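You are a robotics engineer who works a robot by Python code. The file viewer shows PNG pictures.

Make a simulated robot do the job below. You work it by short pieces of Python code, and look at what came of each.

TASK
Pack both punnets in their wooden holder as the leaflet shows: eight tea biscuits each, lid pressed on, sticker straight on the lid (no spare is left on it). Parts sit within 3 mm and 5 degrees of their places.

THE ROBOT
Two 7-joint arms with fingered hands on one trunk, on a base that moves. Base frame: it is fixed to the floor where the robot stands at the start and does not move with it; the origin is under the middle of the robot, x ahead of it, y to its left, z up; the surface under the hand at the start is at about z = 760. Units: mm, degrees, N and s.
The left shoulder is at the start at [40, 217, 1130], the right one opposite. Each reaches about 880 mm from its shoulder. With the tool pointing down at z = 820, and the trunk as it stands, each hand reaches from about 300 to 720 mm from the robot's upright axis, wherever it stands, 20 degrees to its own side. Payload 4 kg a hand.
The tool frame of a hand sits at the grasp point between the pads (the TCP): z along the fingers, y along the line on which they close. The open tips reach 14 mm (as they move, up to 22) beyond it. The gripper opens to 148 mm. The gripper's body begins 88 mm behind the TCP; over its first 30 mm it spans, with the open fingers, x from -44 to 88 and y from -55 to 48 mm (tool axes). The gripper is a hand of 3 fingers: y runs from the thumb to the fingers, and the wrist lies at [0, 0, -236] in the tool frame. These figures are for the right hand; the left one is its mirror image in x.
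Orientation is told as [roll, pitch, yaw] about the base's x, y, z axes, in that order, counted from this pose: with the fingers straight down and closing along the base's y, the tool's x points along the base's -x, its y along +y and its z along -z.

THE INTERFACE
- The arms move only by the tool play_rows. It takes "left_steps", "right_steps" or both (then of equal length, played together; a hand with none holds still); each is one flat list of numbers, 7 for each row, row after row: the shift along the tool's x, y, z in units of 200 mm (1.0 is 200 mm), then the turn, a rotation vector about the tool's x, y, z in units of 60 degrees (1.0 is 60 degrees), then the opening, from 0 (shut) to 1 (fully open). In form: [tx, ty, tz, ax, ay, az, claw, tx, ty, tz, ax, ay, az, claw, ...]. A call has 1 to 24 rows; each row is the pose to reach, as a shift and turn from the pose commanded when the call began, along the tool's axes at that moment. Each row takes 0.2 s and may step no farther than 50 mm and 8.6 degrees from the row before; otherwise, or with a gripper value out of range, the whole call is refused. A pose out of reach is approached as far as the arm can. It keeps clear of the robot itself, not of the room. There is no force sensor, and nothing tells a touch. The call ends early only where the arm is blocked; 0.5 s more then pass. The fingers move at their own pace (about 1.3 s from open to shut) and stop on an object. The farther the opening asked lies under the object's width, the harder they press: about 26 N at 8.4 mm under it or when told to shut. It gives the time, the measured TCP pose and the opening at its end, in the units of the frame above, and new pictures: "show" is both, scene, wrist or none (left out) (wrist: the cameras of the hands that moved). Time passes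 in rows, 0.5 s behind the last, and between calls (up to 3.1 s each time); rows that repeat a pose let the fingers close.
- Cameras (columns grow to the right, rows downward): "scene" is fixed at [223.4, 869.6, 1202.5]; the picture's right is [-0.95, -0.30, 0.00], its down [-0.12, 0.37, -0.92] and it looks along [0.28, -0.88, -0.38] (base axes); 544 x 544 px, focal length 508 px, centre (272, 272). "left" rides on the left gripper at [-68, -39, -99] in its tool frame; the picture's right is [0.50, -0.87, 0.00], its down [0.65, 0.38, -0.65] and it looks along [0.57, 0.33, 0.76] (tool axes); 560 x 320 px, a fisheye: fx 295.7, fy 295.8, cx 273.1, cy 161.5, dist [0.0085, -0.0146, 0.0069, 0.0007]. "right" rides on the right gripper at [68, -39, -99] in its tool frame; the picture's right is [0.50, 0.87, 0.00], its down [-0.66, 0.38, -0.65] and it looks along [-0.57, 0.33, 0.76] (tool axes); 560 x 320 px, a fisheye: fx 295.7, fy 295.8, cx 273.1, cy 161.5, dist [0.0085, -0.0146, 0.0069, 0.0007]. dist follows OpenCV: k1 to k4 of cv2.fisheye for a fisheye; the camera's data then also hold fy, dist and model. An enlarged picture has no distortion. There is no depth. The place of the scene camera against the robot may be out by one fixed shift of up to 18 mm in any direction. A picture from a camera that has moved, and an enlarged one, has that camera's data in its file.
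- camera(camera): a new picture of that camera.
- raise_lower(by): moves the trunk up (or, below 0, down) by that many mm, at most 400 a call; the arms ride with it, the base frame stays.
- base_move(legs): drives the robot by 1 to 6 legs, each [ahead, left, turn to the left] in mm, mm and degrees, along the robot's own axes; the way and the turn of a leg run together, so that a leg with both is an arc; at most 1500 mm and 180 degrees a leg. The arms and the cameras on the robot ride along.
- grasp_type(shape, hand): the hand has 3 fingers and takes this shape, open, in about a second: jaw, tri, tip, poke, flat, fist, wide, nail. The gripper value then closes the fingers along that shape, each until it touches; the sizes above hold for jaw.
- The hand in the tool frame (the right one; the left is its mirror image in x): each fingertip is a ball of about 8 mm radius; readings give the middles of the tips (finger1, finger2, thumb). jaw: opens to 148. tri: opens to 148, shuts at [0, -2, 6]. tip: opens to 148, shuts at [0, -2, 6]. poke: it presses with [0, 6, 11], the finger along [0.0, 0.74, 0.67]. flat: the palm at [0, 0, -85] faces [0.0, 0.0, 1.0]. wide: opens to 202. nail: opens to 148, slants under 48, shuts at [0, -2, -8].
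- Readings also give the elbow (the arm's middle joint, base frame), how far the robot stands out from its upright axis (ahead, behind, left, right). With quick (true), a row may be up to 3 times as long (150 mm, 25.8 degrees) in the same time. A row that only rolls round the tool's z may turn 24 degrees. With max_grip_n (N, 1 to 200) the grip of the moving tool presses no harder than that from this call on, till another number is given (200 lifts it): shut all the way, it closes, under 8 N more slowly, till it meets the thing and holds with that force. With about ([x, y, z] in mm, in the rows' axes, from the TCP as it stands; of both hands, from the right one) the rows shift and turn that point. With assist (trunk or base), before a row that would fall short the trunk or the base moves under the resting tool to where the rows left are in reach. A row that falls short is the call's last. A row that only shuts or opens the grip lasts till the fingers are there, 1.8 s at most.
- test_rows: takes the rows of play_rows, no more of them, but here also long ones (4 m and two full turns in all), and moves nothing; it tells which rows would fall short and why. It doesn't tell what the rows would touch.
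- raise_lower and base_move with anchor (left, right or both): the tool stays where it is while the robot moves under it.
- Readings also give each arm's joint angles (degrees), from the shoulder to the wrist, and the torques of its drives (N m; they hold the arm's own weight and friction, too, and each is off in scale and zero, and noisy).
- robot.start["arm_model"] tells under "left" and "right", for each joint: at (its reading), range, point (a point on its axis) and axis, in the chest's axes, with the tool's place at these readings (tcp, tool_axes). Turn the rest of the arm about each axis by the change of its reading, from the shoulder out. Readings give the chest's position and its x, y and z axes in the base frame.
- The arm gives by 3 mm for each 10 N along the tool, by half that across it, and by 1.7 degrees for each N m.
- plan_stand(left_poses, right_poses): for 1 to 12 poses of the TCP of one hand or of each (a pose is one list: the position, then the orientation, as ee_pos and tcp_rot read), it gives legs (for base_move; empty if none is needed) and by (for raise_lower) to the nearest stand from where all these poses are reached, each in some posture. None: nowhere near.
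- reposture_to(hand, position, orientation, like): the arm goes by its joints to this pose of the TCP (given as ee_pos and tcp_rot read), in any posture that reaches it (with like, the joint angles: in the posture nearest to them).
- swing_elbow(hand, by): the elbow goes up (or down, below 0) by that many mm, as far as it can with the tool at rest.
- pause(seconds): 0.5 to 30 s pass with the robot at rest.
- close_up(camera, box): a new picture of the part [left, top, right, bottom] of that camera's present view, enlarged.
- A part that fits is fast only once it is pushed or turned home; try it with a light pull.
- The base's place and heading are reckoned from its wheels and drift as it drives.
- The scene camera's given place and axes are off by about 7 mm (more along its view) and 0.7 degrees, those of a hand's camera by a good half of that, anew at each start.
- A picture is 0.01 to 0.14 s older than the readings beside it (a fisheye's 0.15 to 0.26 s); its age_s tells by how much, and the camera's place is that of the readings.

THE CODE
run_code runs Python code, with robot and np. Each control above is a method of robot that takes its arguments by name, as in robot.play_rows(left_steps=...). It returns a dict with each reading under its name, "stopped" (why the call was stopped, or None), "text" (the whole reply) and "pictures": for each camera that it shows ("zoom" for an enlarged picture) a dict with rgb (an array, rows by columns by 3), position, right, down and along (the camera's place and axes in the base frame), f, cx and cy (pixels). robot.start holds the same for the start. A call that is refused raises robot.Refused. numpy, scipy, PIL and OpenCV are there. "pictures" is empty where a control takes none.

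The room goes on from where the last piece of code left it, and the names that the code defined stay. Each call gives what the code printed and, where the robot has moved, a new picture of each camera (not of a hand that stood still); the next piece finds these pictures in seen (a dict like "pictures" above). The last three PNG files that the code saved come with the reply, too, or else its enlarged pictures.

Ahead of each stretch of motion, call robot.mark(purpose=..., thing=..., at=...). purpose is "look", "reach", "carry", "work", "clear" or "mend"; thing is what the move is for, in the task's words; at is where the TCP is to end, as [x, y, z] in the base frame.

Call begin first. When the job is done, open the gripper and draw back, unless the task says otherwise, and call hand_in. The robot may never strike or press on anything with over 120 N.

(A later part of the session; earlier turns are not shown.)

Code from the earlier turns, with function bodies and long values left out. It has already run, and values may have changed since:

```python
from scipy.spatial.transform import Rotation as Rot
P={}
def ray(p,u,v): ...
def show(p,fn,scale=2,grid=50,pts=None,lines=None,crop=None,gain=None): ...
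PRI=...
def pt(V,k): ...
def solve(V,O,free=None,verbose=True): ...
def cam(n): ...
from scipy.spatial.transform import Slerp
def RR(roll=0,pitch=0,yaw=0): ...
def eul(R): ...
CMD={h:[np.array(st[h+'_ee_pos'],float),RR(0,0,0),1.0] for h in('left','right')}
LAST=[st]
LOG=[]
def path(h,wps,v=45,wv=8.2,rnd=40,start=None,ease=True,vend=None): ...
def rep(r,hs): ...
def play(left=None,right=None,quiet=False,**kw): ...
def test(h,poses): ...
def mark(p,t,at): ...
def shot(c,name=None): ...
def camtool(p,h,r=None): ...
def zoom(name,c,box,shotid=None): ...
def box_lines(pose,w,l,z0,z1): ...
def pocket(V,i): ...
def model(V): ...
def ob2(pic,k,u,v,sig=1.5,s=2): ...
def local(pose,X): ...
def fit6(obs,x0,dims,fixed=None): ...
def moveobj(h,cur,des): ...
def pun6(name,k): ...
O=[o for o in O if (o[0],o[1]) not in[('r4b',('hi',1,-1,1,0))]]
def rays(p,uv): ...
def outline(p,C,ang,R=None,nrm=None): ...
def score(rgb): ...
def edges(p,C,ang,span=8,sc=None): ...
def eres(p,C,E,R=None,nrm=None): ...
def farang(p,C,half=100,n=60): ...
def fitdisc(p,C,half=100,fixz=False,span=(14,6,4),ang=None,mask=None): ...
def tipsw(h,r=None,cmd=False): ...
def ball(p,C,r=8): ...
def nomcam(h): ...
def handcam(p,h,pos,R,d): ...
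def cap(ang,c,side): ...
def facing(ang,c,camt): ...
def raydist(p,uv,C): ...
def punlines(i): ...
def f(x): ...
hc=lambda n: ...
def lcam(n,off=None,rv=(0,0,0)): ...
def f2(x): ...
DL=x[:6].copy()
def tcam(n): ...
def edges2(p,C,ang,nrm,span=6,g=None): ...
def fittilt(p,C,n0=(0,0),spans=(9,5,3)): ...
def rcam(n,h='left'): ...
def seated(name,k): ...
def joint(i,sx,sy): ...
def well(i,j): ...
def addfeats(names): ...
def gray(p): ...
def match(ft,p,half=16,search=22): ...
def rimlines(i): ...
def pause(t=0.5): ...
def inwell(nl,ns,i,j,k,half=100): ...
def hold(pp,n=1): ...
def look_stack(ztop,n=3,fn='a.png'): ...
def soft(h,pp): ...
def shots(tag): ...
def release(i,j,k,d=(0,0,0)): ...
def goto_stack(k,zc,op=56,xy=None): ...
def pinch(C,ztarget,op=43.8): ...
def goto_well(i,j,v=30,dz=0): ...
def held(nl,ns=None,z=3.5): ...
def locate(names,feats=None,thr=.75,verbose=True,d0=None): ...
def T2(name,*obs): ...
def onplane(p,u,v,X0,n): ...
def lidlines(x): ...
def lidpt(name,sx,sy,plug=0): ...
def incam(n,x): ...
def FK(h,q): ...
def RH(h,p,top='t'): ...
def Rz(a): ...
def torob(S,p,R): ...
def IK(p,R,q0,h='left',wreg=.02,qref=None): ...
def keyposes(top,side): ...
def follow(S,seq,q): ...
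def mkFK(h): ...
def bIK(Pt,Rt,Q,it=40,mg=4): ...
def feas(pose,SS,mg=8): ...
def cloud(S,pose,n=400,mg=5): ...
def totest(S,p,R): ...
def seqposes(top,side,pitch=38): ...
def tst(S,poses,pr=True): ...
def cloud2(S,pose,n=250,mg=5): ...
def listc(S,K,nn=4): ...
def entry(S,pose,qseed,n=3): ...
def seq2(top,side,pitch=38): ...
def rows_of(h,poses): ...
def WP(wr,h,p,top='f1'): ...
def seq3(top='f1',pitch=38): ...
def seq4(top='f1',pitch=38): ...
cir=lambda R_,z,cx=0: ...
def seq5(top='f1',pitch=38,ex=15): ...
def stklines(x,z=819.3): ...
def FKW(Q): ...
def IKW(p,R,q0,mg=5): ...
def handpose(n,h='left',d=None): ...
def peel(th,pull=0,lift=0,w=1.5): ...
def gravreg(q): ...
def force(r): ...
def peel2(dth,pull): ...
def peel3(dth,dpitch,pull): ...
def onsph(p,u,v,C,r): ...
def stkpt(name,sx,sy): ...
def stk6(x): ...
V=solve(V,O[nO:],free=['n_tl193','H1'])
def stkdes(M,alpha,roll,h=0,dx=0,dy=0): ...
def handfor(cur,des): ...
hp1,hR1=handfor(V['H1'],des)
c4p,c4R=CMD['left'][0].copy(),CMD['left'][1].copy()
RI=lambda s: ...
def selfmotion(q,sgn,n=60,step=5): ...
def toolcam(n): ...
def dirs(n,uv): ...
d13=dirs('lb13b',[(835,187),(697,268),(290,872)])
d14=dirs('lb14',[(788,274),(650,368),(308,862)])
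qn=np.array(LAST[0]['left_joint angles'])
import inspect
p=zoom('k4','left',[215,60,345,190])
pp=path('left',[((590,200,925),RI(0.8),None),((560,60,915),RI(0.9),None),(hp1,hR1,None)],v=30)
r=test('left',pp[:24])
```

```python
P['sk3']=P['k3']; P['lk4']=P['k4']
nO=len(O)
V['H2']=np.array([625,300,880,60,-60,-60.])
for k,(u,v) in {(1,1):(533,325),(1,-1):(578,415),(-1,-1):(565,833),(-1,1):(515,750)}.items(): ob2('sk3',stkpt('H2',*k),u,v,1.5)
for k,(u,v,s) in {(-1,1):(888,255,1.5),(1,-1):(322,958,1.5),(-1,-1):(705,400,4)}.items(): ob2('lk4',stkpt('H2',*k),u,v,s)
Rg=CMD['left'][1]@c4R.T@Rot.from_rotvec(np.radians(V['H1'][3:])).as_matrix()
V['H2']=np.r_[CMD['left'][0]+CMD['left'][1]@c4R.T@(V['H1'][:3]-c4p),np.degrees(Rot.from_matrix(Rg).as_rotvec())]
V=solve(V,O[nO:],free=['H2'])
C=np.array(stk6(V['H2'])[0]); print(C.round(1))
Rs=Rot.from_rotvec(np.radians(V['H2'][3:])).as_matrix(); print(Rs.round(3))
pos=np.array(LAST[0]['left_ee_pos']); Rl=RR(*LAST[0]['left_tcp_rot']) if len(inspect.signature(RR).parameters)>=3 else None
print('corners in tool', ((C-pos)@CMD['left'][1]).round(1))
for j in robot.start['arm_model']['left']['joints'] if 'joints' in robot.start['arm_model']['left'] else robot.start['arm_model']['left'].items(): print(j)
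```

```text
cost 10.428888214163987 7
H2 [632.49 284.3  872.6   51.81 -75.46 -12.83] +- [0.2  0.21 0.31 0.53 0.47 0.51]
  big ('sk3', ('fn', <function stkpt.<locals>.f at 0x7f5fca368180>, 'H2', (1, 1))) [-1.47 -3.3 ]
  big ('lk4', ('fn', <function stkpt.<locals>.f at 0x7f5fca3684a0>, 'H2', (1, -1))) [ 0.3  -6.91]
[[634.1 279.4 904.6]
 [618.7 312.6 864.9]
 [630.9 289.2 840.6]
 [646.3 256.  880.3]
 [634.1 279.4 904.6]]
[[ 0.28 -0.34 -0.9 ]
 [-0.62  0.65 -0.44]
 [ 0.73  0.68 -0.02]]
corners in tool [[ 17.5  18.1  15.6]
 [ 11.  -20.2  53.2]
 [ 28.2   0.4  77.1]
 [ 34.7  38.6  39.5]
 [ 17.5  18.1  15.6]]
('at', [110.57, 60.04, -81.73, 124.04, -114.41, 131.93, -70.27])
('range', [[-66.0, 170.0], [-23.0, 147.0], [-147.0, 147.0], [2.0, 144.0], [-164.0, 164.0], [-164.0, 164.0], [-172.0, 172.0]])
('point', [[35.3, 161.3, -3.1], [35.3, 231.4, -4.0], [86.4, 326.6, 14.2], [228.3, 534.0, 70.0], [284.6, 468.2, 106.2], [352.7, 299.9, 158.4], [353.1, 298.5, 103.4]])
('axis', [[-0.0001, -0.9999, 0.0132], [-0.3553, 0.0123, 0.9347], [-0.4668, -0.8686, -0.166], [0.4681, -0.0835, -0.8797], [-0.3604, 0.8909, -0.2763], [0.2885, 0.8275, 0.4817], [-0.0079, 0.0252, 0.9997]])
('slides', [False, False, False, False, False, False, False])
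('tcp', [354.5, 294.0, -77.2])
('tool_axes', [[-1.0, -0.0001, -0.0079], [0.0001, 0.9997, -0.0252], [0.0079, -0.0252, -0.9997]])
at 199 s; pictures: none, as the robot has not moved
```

```python
q0=np.array(LAST[0]['left_joint angles']); p,R,_=FKW(q0); print(p,eul(R[0]))
Ct=((C-pos)@CMD['left'][1])
qa=np.array([119.7,81.5,-120.3,101.4,-104.9,105.8,119.6]); p,R,_=FKW(qa); print(p,eul(R[0]))
def jpath(q0,q1,n=11):
    Q=np.linspace(q0,q1,n); p,R,ps=FKW(Q)
    for i in range(n): print('  ',p[i].round(0),np.round(eul(R[i])),'low',(p[i]+R[i]@Ct[2]).round(0),'elb',ps[i,3].round(0))
for tgt,s in [((622,300,950),.65),((600,260,950),.75),((590,200,945),.8)]:
    q1,e=IKW(tgt,RI(s),qa); print(tgt,q1.round(0),e); jpath(q0,q1,9)
```

```text
[[626.83 308.86 918.54]] [  8.14 -13.09 179.64]
[[626.76 309.05 918.6 ]] [  8.14 -13.09 179.65]
(622, 300, 950) [ 123.   80. -119.  102. -106.  111.  120.] 2.449294247184829e-13
   [627. 309. 919.] [  8. -13. 180.] low [637. 297. 838.] elb [ 527.  576. 1151.]
   [631. 336. 925.] [   8.  -13. -176.] low [643. 325. 845.] elb [ 513.  595. 1155.]
   [629. 352. 923.] [   9.  -14. -174.] low [640. 341. 843.] elb [ 503.  609. 1148.]
   [623. 353. 916.] [  10.  -15. -173.] low [632. 341. 836.] elb [ 498.  615. 1134.]
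   [617. 342. 910.] [  11.  -17. -174.] low [623. 327. 829.] elb [ 501.  612. 1121.]
   [612. 324. 908.] [  12.  -18. -176.] low [616. 308. 828.] elb [ 509.  601. 1114.]
   [610. 307. 915.] [  12.  -18. -179.] low [615. 290. 834.] elb [ 520.  587. 1118.]
   [614. 297. 929.] [ 10. -16. 180.] low [620. 283. 848.] elb [ 529.  575. 1135.]
   [622. 300. 950.] [  7. -13. 180.] low [633. 290. 869.] elb [ 530.  569. 1162.]
(600, 260, 950) [ 121.   74. -118.  105. -102.  107.  121.] 2.3941105996667753e-13
   [627. 309. 919.] [  8. -13. 180.] low [637. 297. 838.] elb [ 527.  576. 1151.]
   [628. 335. 922.] [   8.  -13. -177.] low [639. 324. 841.] elb [ 512.  597. 1152.]
   [621. 347. 915.] [  10.  -15. -175.] low [630. 333. 834.] elb [ 502.  611. 1139.]
   [611. 340. 904.] [  12.  -18. -175.] low [617. 323. 824.] elb [ 499.  613. 1120.]
   [600. 318. 896.] [  15.  -20. -178.] low [602. 298. 817.] elb [ 506.  604. 1104.]
   [591. 290. 896.] [ 16. -20. 178.] low [591. 269. 817.] elb [ 520.  586. 1099.]
   [586. 266. 906.] [ 15. -19. 174.] low [586. 246. 826.] elb [ 535.  564. 1110.]
   [589. 254. 924.] [ 12. -17. 172.] low [592. 237. 844.] elb [ 545.  547. 1137.]
   [600. 260. 950.] [  7. -13. 172.] low [609. 248. 869.] elb [ 546.  539. 1177.]
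(590, 200, 945) [ 117.   64. -118.  103.  -97.  100.  125.] 1.5351827194927195e-13
   [627. 309. 919.] [  8. -13. 180.] low [637. 297. 838.] elb [ 527.  576. 1151.]
   [627. 337. 915.] [   9.  -14. -176.] low [636. 324. 835.] elb [ 510.  601. 1145.]
   [617. 343. 901.] [  12.  -17. -173.] low [624. 326. 821.] elb [ 499.  614. 1124.]
   [603. 324. 884.] [  16.  -21. -175.] low [604. 302. 805.] elb [ 500.  611. 1097.]
   [587. 286. 874.] [  19.  -24. -179.] low [584. 261. 796.] elb [ 513.  591. 1076.]
   [573. 244. 876.] [ 20. -24. 175.] low [567. 217. 799.] elb [ 533.  560. 1073.]
   [566. 209. 889.] [ 19. -23. 170.] low [559. 185. 811.] elb [ 554.  526. 1093.]
   [570. 193. 912.] [ 14. -19. 167.] low [569. 173. 832.] elb [ 567.  498. 1135.]
   [590. 200. 945.] [  7. -13. 167.] low [598. 188. 864.] elb [ 566.  484. 1194.]
at 199 s; pictures: none, as the robot has not moved
```

```python
Ht=(CMD['left'][0].copy(),CMD['left'][1].copy())
tgt=np.array([624,303,958.]); Rt=RI(.65)
q1,e=IKW(tgt+[6.8,9.5,-2.8],Rt,qa); print(q1.round(0)); jpath(q0,q1,7)
mark('carry','sticker 1 to the first lid',hp1)
r=robot.reposture_to(hand='left',position=[float(x) for x in tgt],orientation=[float(x) for x in eul(Rt)],like=[float(x) for x in q1])
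LAST[0]=r; CMD['left']=[tgt,Rt,CMD['left'][2]]; LOG.append((r,{h:list(CMD[h]) for h in CMD})); rep(r,['left']); print(r['text'][-700:])
```

```text
[ 124.   81. -119.  100. -108.  114.  116.]
   [627. 309. 919.] [  8. -13. 180.] low [637. 297. 838.] elb [ 527.  576. 1151.]
   [633. 344. 927.] [   8.  -13. -176.] low [645. 334. 847.] elb [ 509.  600. 1155.]
   [629. 358. 922.] [   9.  -14. -173.] low [639. 347. 841.] elb [ 499.  614. 1141.]
   [622. 350. 914.] [  11.  -17. -174.] low [629. 335. 833.] elb [ 500.  613. 1123.]
   [618. 328. 914.] [  12.  -18. -177.] low [623. 312. 834.] elb [ 511.  599. 1116.]
   [620. 310. 928.] [  11.  -16. -180.] low [626. 296. 848.] elb [ 524.  582. 1129.]
   [631. 312. 955.] [  7. -13. 180.] low [642. 302. 874.] elb [ 528.  574. 1161.]
left t 205.9 pos [624.8, 303.2, 957.2] err [ 0.8  0.2 -0.8] rot [7.1, -12.9, 180.0] w 31.1 tips [[-20.8, 11.1, 6.1], [19.5, 12.3, 6.1], [0.0, -23.1, 5.4]] q [64.9, 80.1, -50.5, 99.7, -124.5, 131.2, 109.0] elb [521.9, 559.4, 1112.4]
orques: [11.89, 5.77, 4.39, 0.27, 0.21, 0.34, -0.06]
left_elbow: [521.9, 559.4, 1112.4]
right_ee_pos: [4.6, -290.2, 960.9]
right_tcp_rot: [0.0, 0.1, 20.7]
right_width: 92.8
right_shape: jaw
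right_fingertips: [[46.2, 27.6, 5.6], [-46.5, 27.2, 6.0], [-0.4, -52.5, 7.1]]
right_joint angles: [114.5, 79.7, -104.7, 125.0, -120.4, 117.0, 31.0]
right_joint torques: [6.06, -5.47, 6.88, -1.47, -0.13, 0.05, 0.04]
right_elbow: [-274.1, -261.5, 1166.2]
trunk travel left (down, up): [-299.0, 206.0]
robot x, y, heading: [32.7, 231.3, -44.4]
stands out: [451.0, 276.0, 637.0, 640.0]
chest position: [34.8, 234.0, 1134.2]
chest axes: [[0.7156, -0.6985, -0.003], [0.6985, 0.7156, -0.0002], [0.0023, -0.0019, 1.0]]
at 206 s; pictures: scene, left
```

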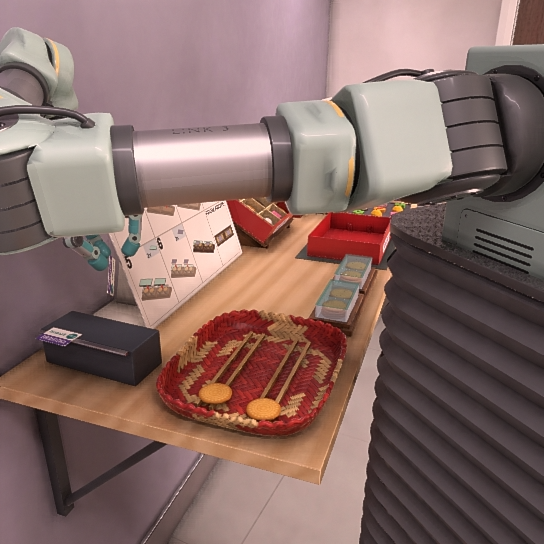

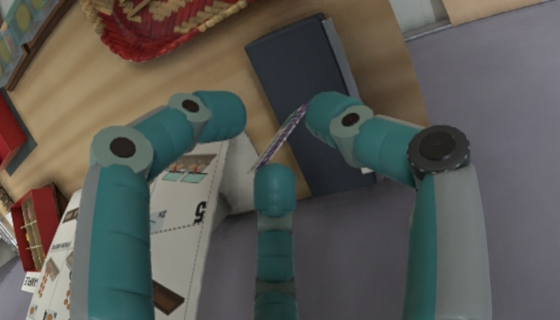

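```python
p=zoom('sk5','scene',[70,232,160,322]); show(p,'a.png',scale=2,grid=50)
p=zoom('lk5','left',[215,60,345,190]); show(p,'b.png',scale=2,grid=50)
pp=path('left',[((590,200,945),RI(0.8),None),((560,60,925),RI(0.9),None),(hp1+[0,0,10],hR1,None)],v=30)
print(len(pp)); r=test('left',pp[:24])
```

```text
18
every row is in reach
left fingertips at the last pose, as now bent (base frame): [[312.0, 26.0, 904.0], [345.0, 6.0, 895.0], [344.0, 46.0, 895.0]]
at 206 s; pictures: scene, a.png, b.png
```

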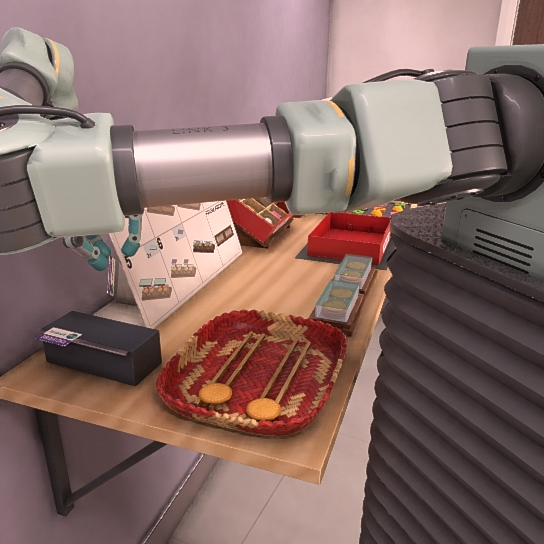

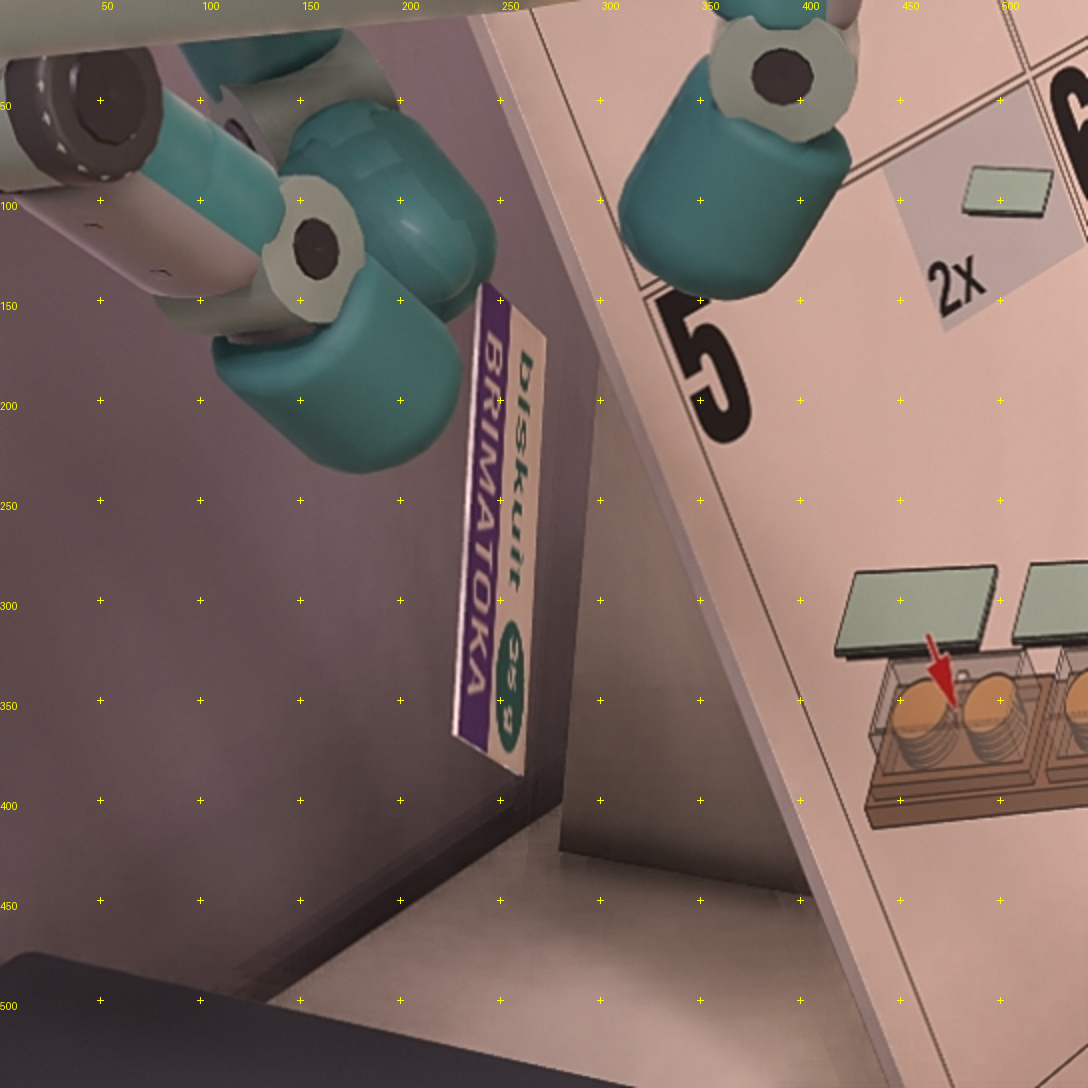

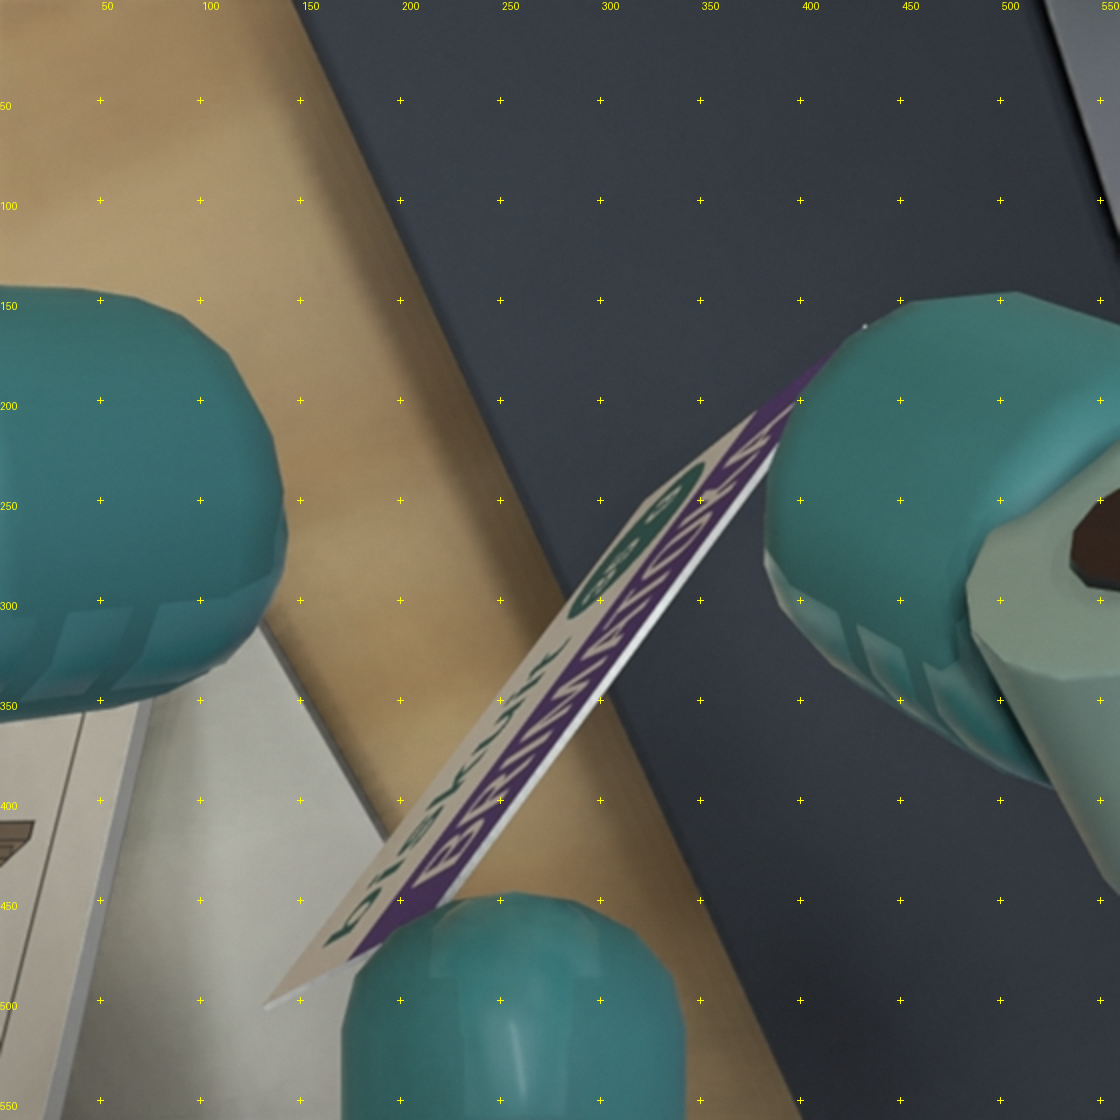

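```python
nO=len(O)
V['H3']=V['H2']+[3,3,36,0,0,0]
for k,(u,v) in {(1,1):(483,283),(1,-1):(546,338),(-1,-1):(523,775),(-1,1):(454,735)}.items(): ob2('sk5',stkpt('H3',*k),u,v,1.5)
for k,(u,v,s) in {(-1,1):(866,326,1.5),(1,-1):(266,1006,1.5),(-1,-1):(645,500,3)}.items(): ob2('lk5',stkpt('H3',*k),u,v,s)
V=solve(V,O[nO:],free=['H3'])
C=np.array(stk6(V['H3'])[0]); print(C.round(1))
Rs=Rot.from_rotvec(np.radians(V['H3'][3:])).as_matrix(); print(Rs.round(3)); roll=np.degrees(np.arctan2(Rs[2,0],Rs[2,1])); print('roll',roll)
pos=np.array(LAST[0]['left_ee_pos'])
print('corners in tool', ((C-pos)@CMD['left'][1]).round(1))
for al in (90,85,80):
    des=stkdes(V['M1'],al,roll,h=12); hp,hR=handfor(V['H3'],des); print(al,hp,eul(hR))
print(model(V)[-4:] if 0 else '')
```

```text
cost 16.24672393194479 7
H3 [638.39 286.28 910.53  43.35 -81.96  -7.52] +- [0.23 0.29 0.29 0.68 0.57 0.55]
  big ('sk5', ('fn', <function stkpt.<locals>.f at 0x7f5fca57e980>, 'H3', (1, -1))) [-3.1  0.4]
  big ('sk5', ('fn', <function stkpt.<locals>.f at 0x7f5fca57fce0>, 'H3', (-1, -1))) [-4.1   0.75]
  big ('lk5', ('fn', <function stkpt.<locals>.f at 0x7f5fca57ee80>, 'H3', (-1, 1))) [-3.37 -1.17]
  big ('lk5', ('fn', <function stkpt.<locals>.f at 0x7f5fca57d800>, 'H3', (1, -1))) [-1.69 -4.88]
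[[636.8 286.2 942.9]
 [627.3 313.9 897.5]
 [640.  286.4 878.2]
 [649.4 258.7 923.5]
 [636.8 286.2 942.9]]
[[ 0.18 -0.35 -0.92]
 [-0.51  0.77 -0.39]
 [ 0.84  0.54 -0.05]]
roll 57.25923365537081
corners in tool [[ 14.9  15.5  13.4]
 [ 15.4 -17.8  55.9]
 [ 32.    7.3  75.4]
 [ 31.5  40.6  32.8]
 [ 14.9  15.5  13.4]]
90 [334.96  57.28 897.35] [  8.28 -14.99 155.79]
85 [341.96  57.19 897.44] [ 10.39 -19.56 155.16]
80 [348.95  57.09 896.92] [ 12.62 -24.12 154.33]
at 206 s; pictures: none, as the robot has not moved
```

```python
des=stkdes(V['M1'],89,roll,h=14); hp,hR=handfor(V['H3'],des)
s2=Slerp([0,1],Rot.from_matrix([CMD['left'][1],hR]))
pp=path('left',[((590,200,945),s2(.3).as_matrix(),None),((545,70,925),s2(.65).as_matrix(),None),(hp,hR,None)],v=30,rnd=70)
pp=hold(soft('left',pp),1); print(len(pp),hp)
r=robot.test_rows(left_steps=rows_of('left',pp[:24])); print(r['text'][:120])
assert 'every row' in r['text']
mark('carry','sticker 1 to the first lid',hp)
r=play(left=pp)
p=zoom('sk6','scene',[300,225,390,335]); show(p,'a.png',scale=2,grid=50,lines=lidlines(V['M1']) if 0 else None)
p=zoom('lk6','left',[190,20,390,220]); show(p,'b.png',scale=2,grid=50)
p=zoom('rk6','right',[100,170,250,320]); show(p,'c.png',scale=2,grid=50)
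```

```text
21 [336.36  57.26 899.41]
every row is in reach
left fingertips at the last pose, as now bent (base frame): [[313.0, 55.0, 901.0], [348.0, 38.0, 8
left t 211.0 pos [335.1, 57.9, 898.7] err [-1.26  0.64 -0.71] rot [8.6, -15.9, 155.7] w 31.1 tips [[-20.8, 11.1, 6.1], [19.5, 12.3, 6.1], [0.0, -23.1, 5.4]] q [60.7, 30.2, -53.7, 126.0, -138.6, 136.8, 149.9] elb [537.0, 273.6, 985.3]
at 211 s; pictures: scene, left, a.png, b.png, c.png
```

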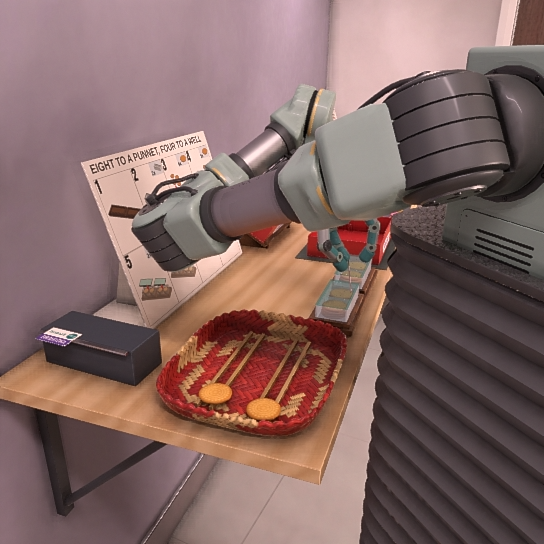

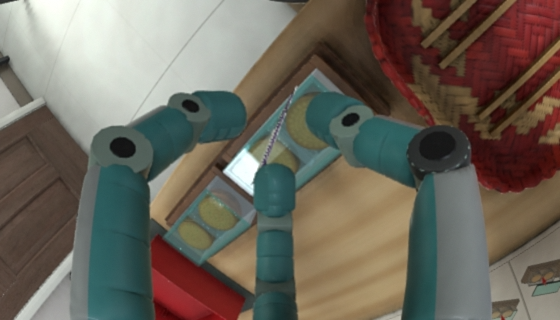

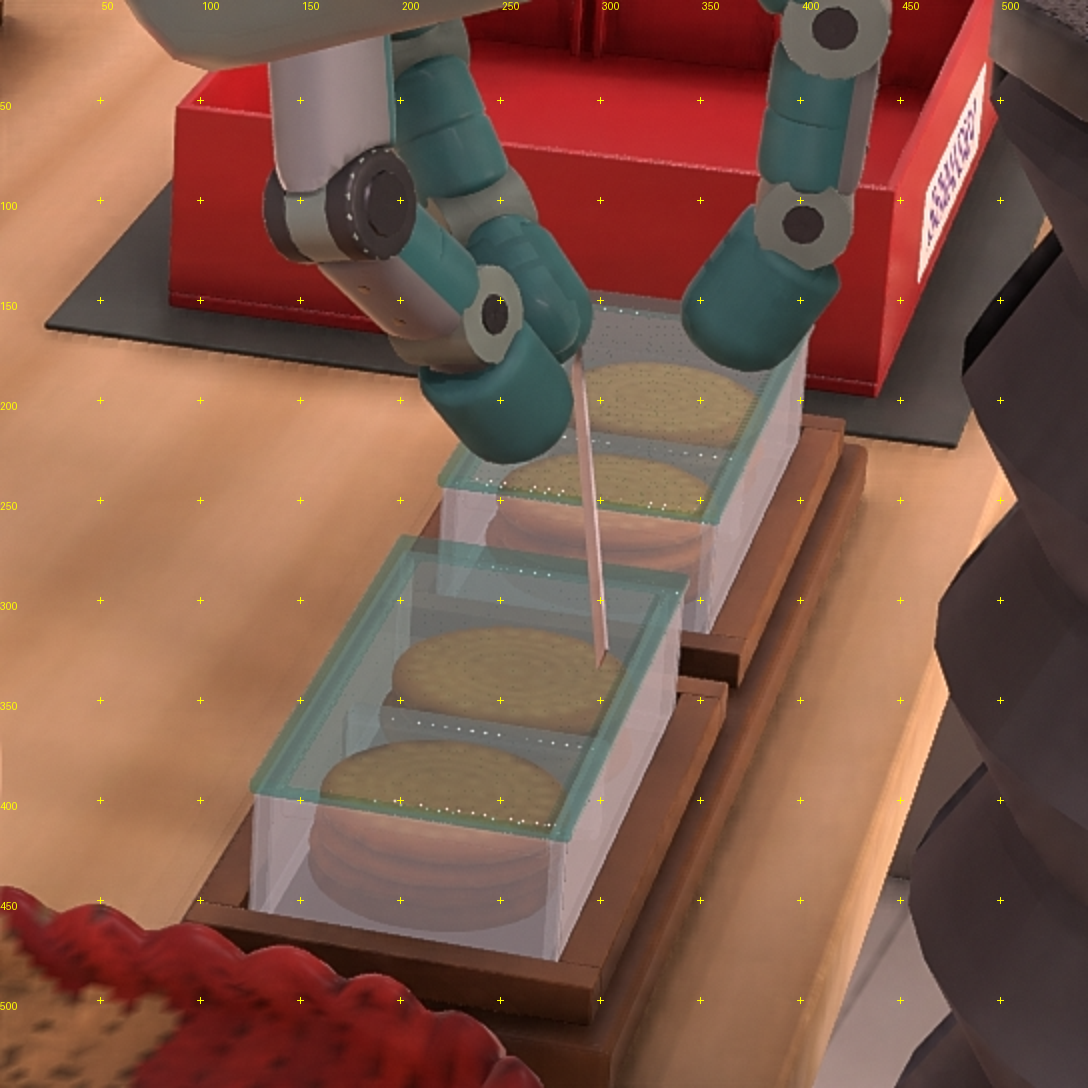

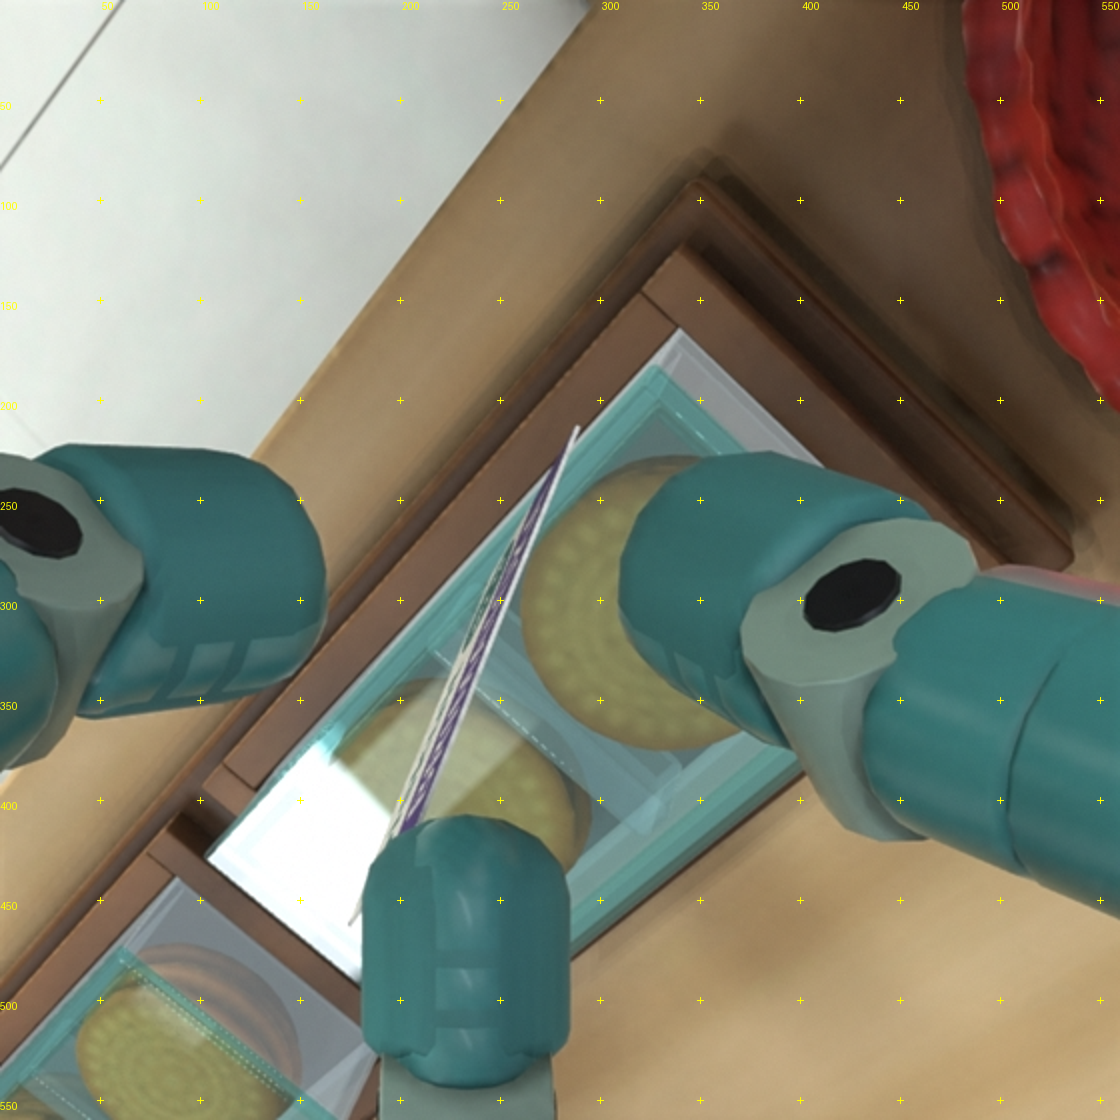

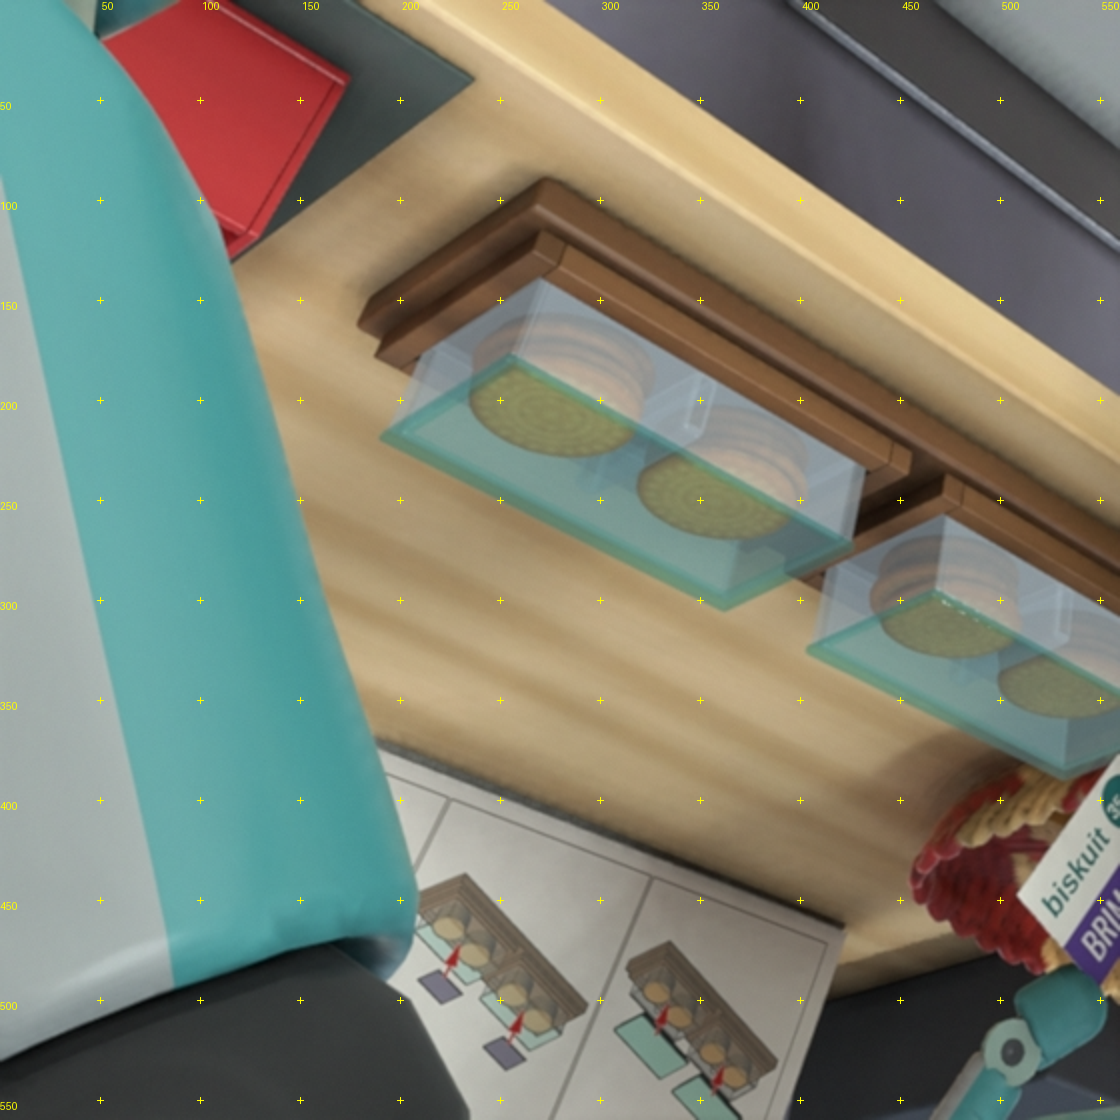

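```python
p=zoom('rk7','right',[195,225,290,320]); show(p,'c.png',scale=2,grid=50)
show(cam('sk6'),'a.png',scale=2,grid=0,lines=lidlines(V['M1'])+lidlines(V['M2']))
show(cam('lk6'),'b.png',scale=2,grid=0,lines=lidlines(V['M1'])+lidlines(V['M2']))
```

```text
at 211 s; pictures: c.png, a.png, b.png
```

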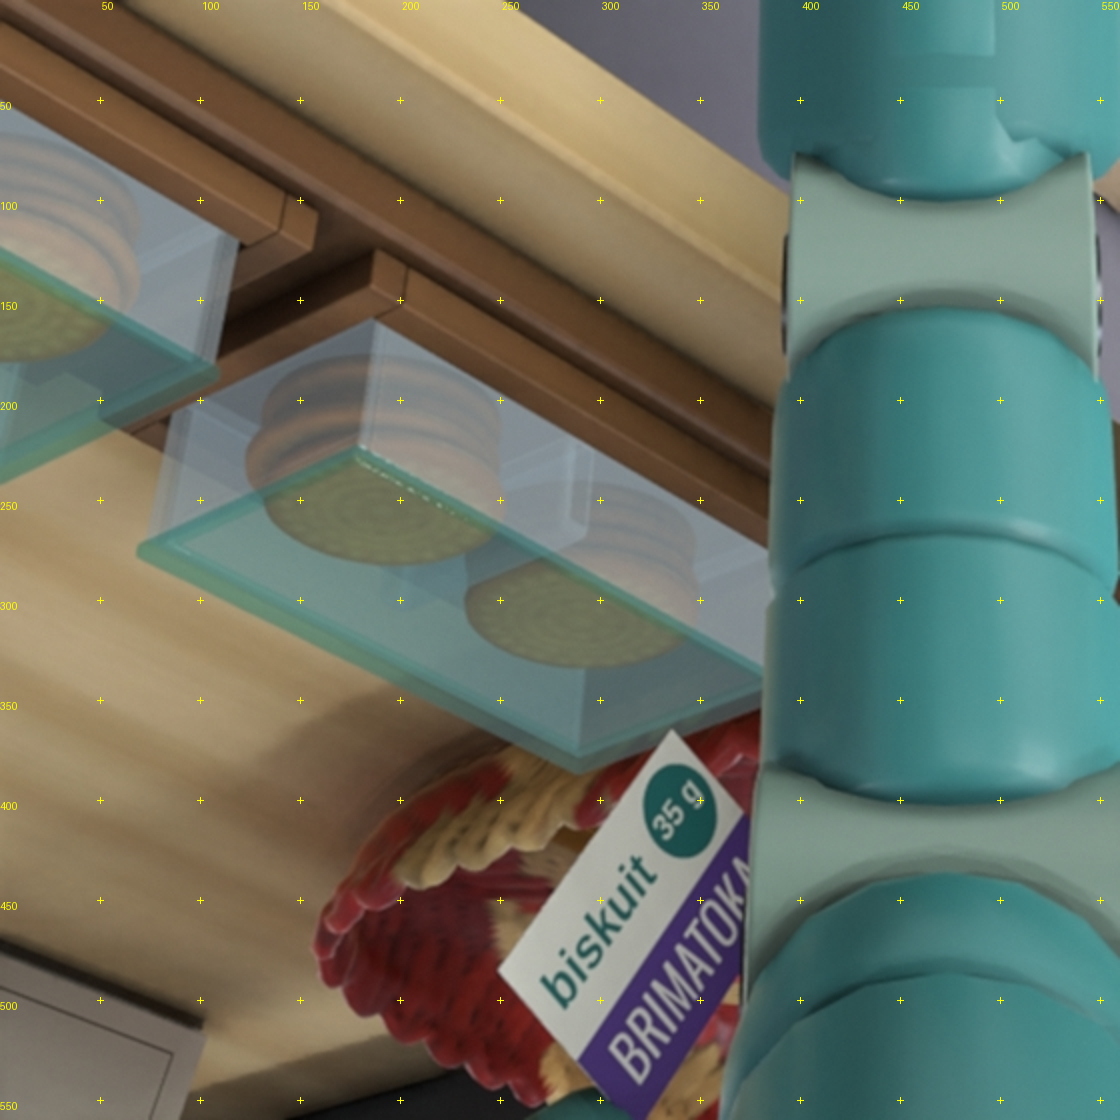

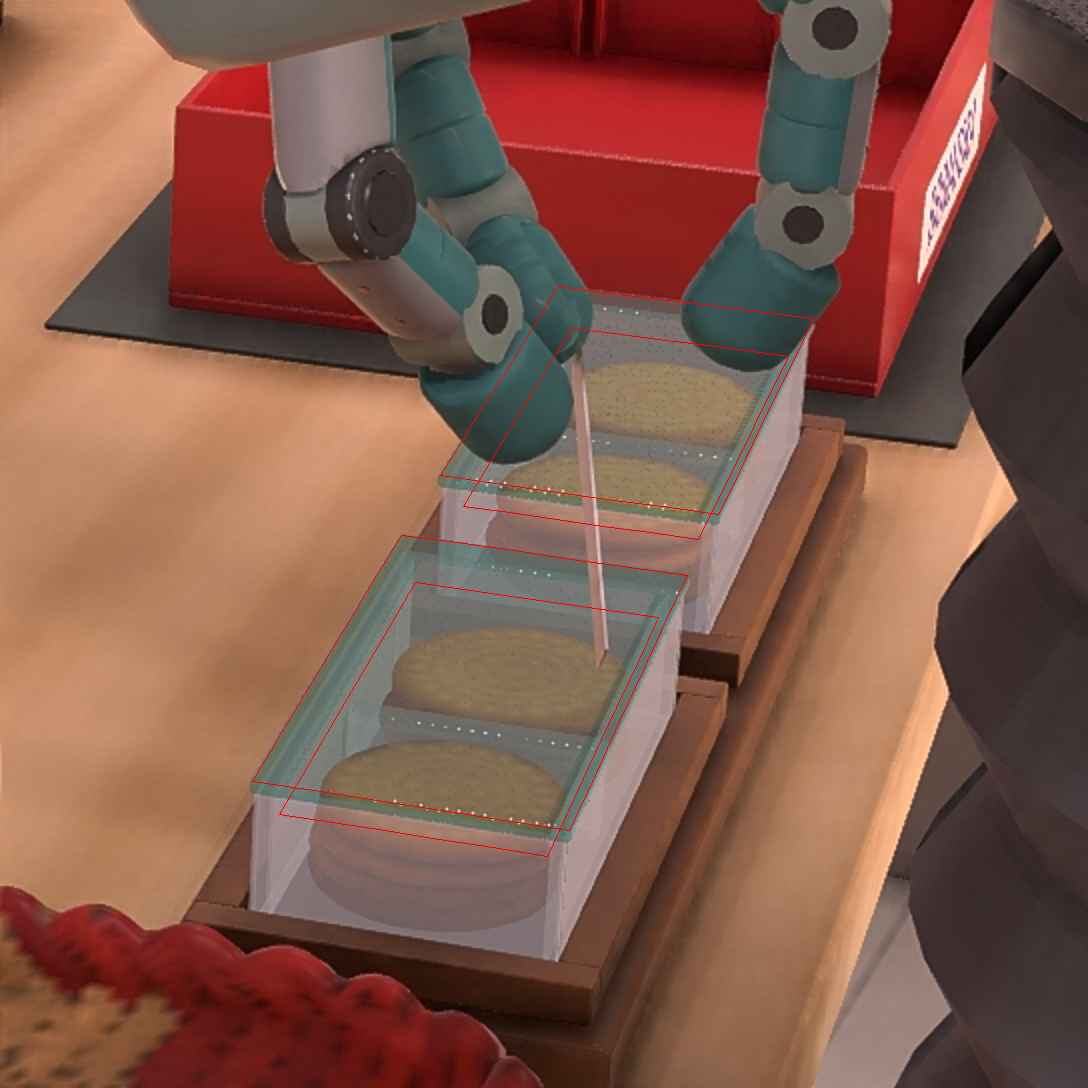

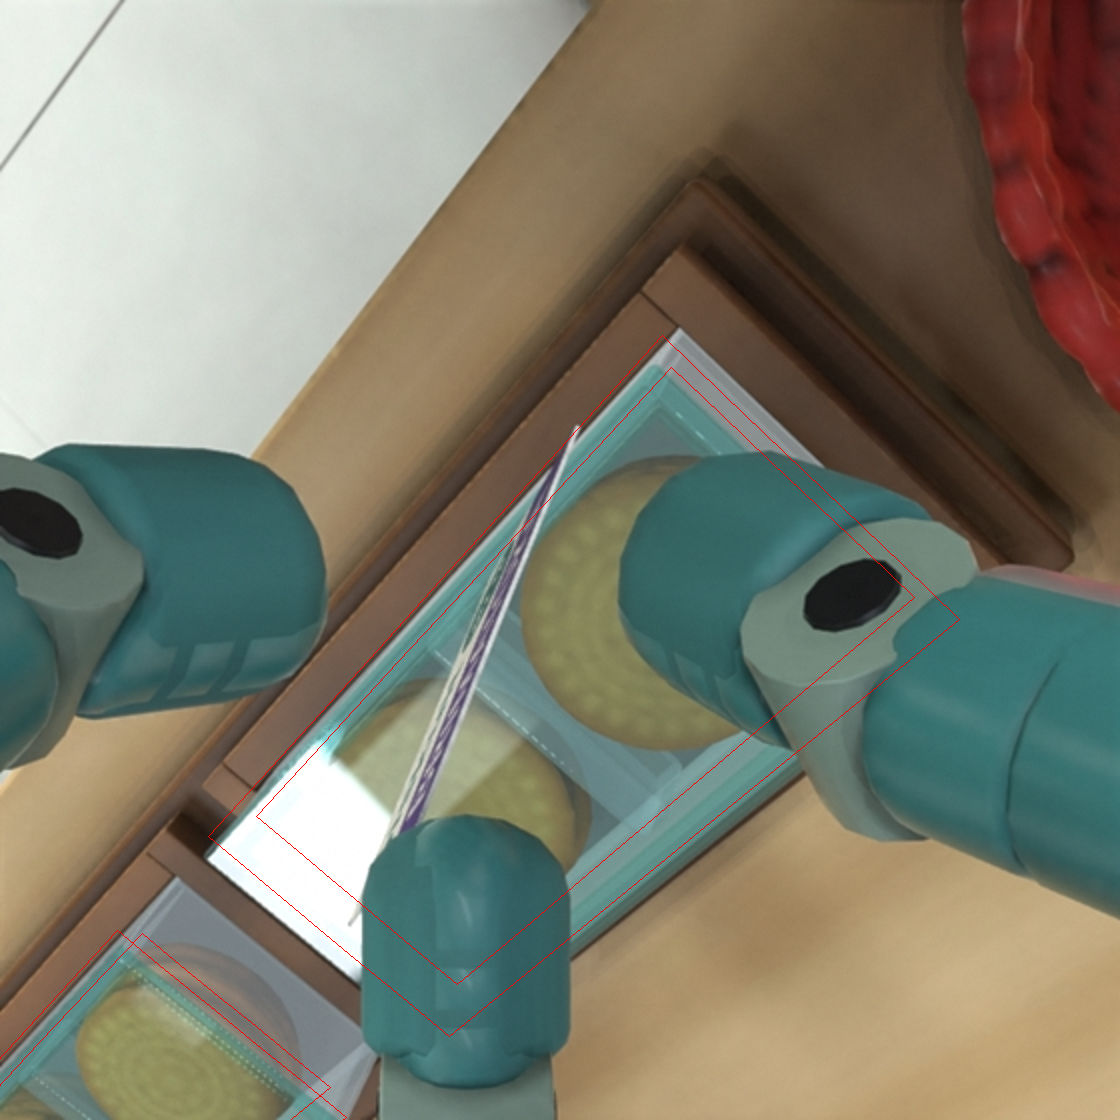

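```python
nO=len(O)
for n in('lk6','rk6','rk7'): print(n,P[n]['shot'])
def loose(n,t=4,a=.5):
    k='n_'+P[n]['shot']; V.setdefault(k,np.zeros(6)); PRI[k]=(np.zeros(6),np.array([t,t,t,a,a,a])); return k
for nm,sx,sy,u,v in [('M1',-1,1,655,365),('M1',-1,-1,207,857),('M2',-1,1,122,947)]: ob2('lk6',lidpt(nm,sx,sy),u,v,1)
for nm,sx,sy,u,v in [('M1',1,-1,136,551),('M1',1,1,578,773),('M1',-1,-1,362,451),('M2',-1,1,220,376)]: ob2('rk7',lidpt(nm,sx,sy),u,v,1.5)
for nm,sx,sy,u,v in [('M2',1,-1,380,437),('M2',1,1,723,611),('M2',-1,1,853,548),('M2',-1,-1,511,359),('M1',1,-1,806,650),('M1',1,1,1063,779)]: ob2('rk6',lidpt(nm,sx,sy),u,v,1)
kl=loose('lk6',4,.3); kr=loose('rk6',4,.3)
V=solve(V,O[nO:],free=[kl,kr])
des=stkdes(V['M1'],89,roll,h=14); V['H4']=np.r_[des[0],np.degrees(Rot.from_matrix(des[1]).as_rotvec())]
ob2('rk7',stkpt('H4',-1,-1),672,730,1); ob2('rk7',stkpt('H4',1,-1),498,970,1)
ob2('lk6',stkpt('H4',-1,1),578,427,1); ob2('lk6',stkpt('H4',1,-1),351,924,1)
ob2('sk6',stkpt('H4',1,1),579,348,2); ob2('sk6',stkpt('H4',-1,-1),599,668,1.5); ob2('sk6',stkpt('H4',-1,1),606,650,1.5)
V=solve(V,O[nO:],free=[kl,kr,'H4'])
C=np.array(stk6(V['H4'])[0]); print(C.round(1))
Rs=Rot.from_rotvec(np.radians(V['H4'][3:])).as_matrix(); print(Rs.round(3)); roll=np.degrees(np.arctan2(Rs[2,0],Rs[2,1])); print('roll',roll,'heading of normal',np.degrees(np.arctan2(Rs[1,2],Rs[0,2])))
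hpz,hRz=handpose('lk6'); print('true hand',hpz,eul(hRz),'cmd',CMD['left'][0],eul(CMD['left'][1]))
print('corners in tool', ((C-hpz)@hRz).round(1))
fin=stkdes(V['M1'],0,0); FC=np.array(stk6(np.r_[fin[0],np.degrees(Rot.from_matrix(fin[1]).as_rotvec())])[0]); print(FC.round(1))
show(cam('sk6'),'a.png',scale=2,grid=0,lines=lidlines(V['M1'])[:1]+stk6(V['H4'])+[FC])
show(cam('lk6'),'b.png',scale=2,grid=0,lines=lidlines(V['M1'])[:1]+stk6(V['H4'])+[FC])
show(cam('rk7'),'c.png',scale=2,grid=0,lines=lidlines(V['M1'])[:1]+stk6(V['H4'])+[FC])
```

```text
lk6 tl211.0
rk6 tr211.0
rk7 tr211.0
cost 7.944030972981806 13
n_tl211.0 [ 0.9  -3.04 -2.47  0.06 -0.12  0.14] +- [1.16 1.23 1.   0.28 0.27 0.21]
n_tr211.0 [ 0.94  1.76  1.92 -0.02  0.22  0.07] +- [2.07 1.61 1.71 0.17 0.21 0.17]
  big ('rk7', ('fn', <function lidpt.<locals>.f at 0x7f5fca4c8040>, 'M1', (-1, -1, 0))) [-3.56  1.1 ]
cost 12.352954325413354 20
n_tl211.0 [ 1.14 -3.51 -2.64 -0.04 -0.17  0.14] +- [0.91 0.89 0.68 0.22 0.22 0.2 ]
n_tr211.0 [ 1.    1.53  2.71 -0.04  0.16 -0.01] +- [1.93 1.55 1.57 0.16 0.19 0.15]
H4 [334.27  38.5  853.65  31.93 -76.64 -13.64] +- [0.24 0.33 0.31 0.73 0.52 0.5 ]
  big ('rk7', ('fn', <function lidpt.<locals>.f at 0x7f5fca4c8040>, 'M1', (-1, -1, 0))) [-3.34  1.51]
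  big ('sk6', ('fn', <function stkpt.<locals>.f at 0x7f5fca4c87c0>, 'H4', (1, 1))) [-0.28 -4.99]
[[337.8  41.  885.8]
 [325.3  66.4 839.8]
 [330.7  36.  821.5]
 [343.2  10.6 867.5]
 [337.8  41.  885.8]]
[[ 0.23 -0.15 -0.96]
 [-0.47  0.85 -0.24]
 [ 0.85  0.51  0.13]]
roll 59.0530268090082 heading of normal -165.70500570461655
true hand [333.74  59.75 899.54] [  8.97 -16.18 155.33] cmd [336.36  57.26 899.41] [  8.7  -15.9  155.68]
corners in tool [[ 14.9  13.6  12.3]
 [  6.6 -11.9  59.1]
 [ 28.6  11.2  75.6]
 [ 36.9  36.7  28.8]
 [ 14.9  13.6  12.3]]
[[374.3 -18.8 805.2]
 [375.1  35.2 805.2]
 [339.2  35.7 805.2]
 [338.4 -18.3 805.2]
 [374.3 -18.8 805.2]]
at 211 s; pictures: a.png, b.png, c.png
```

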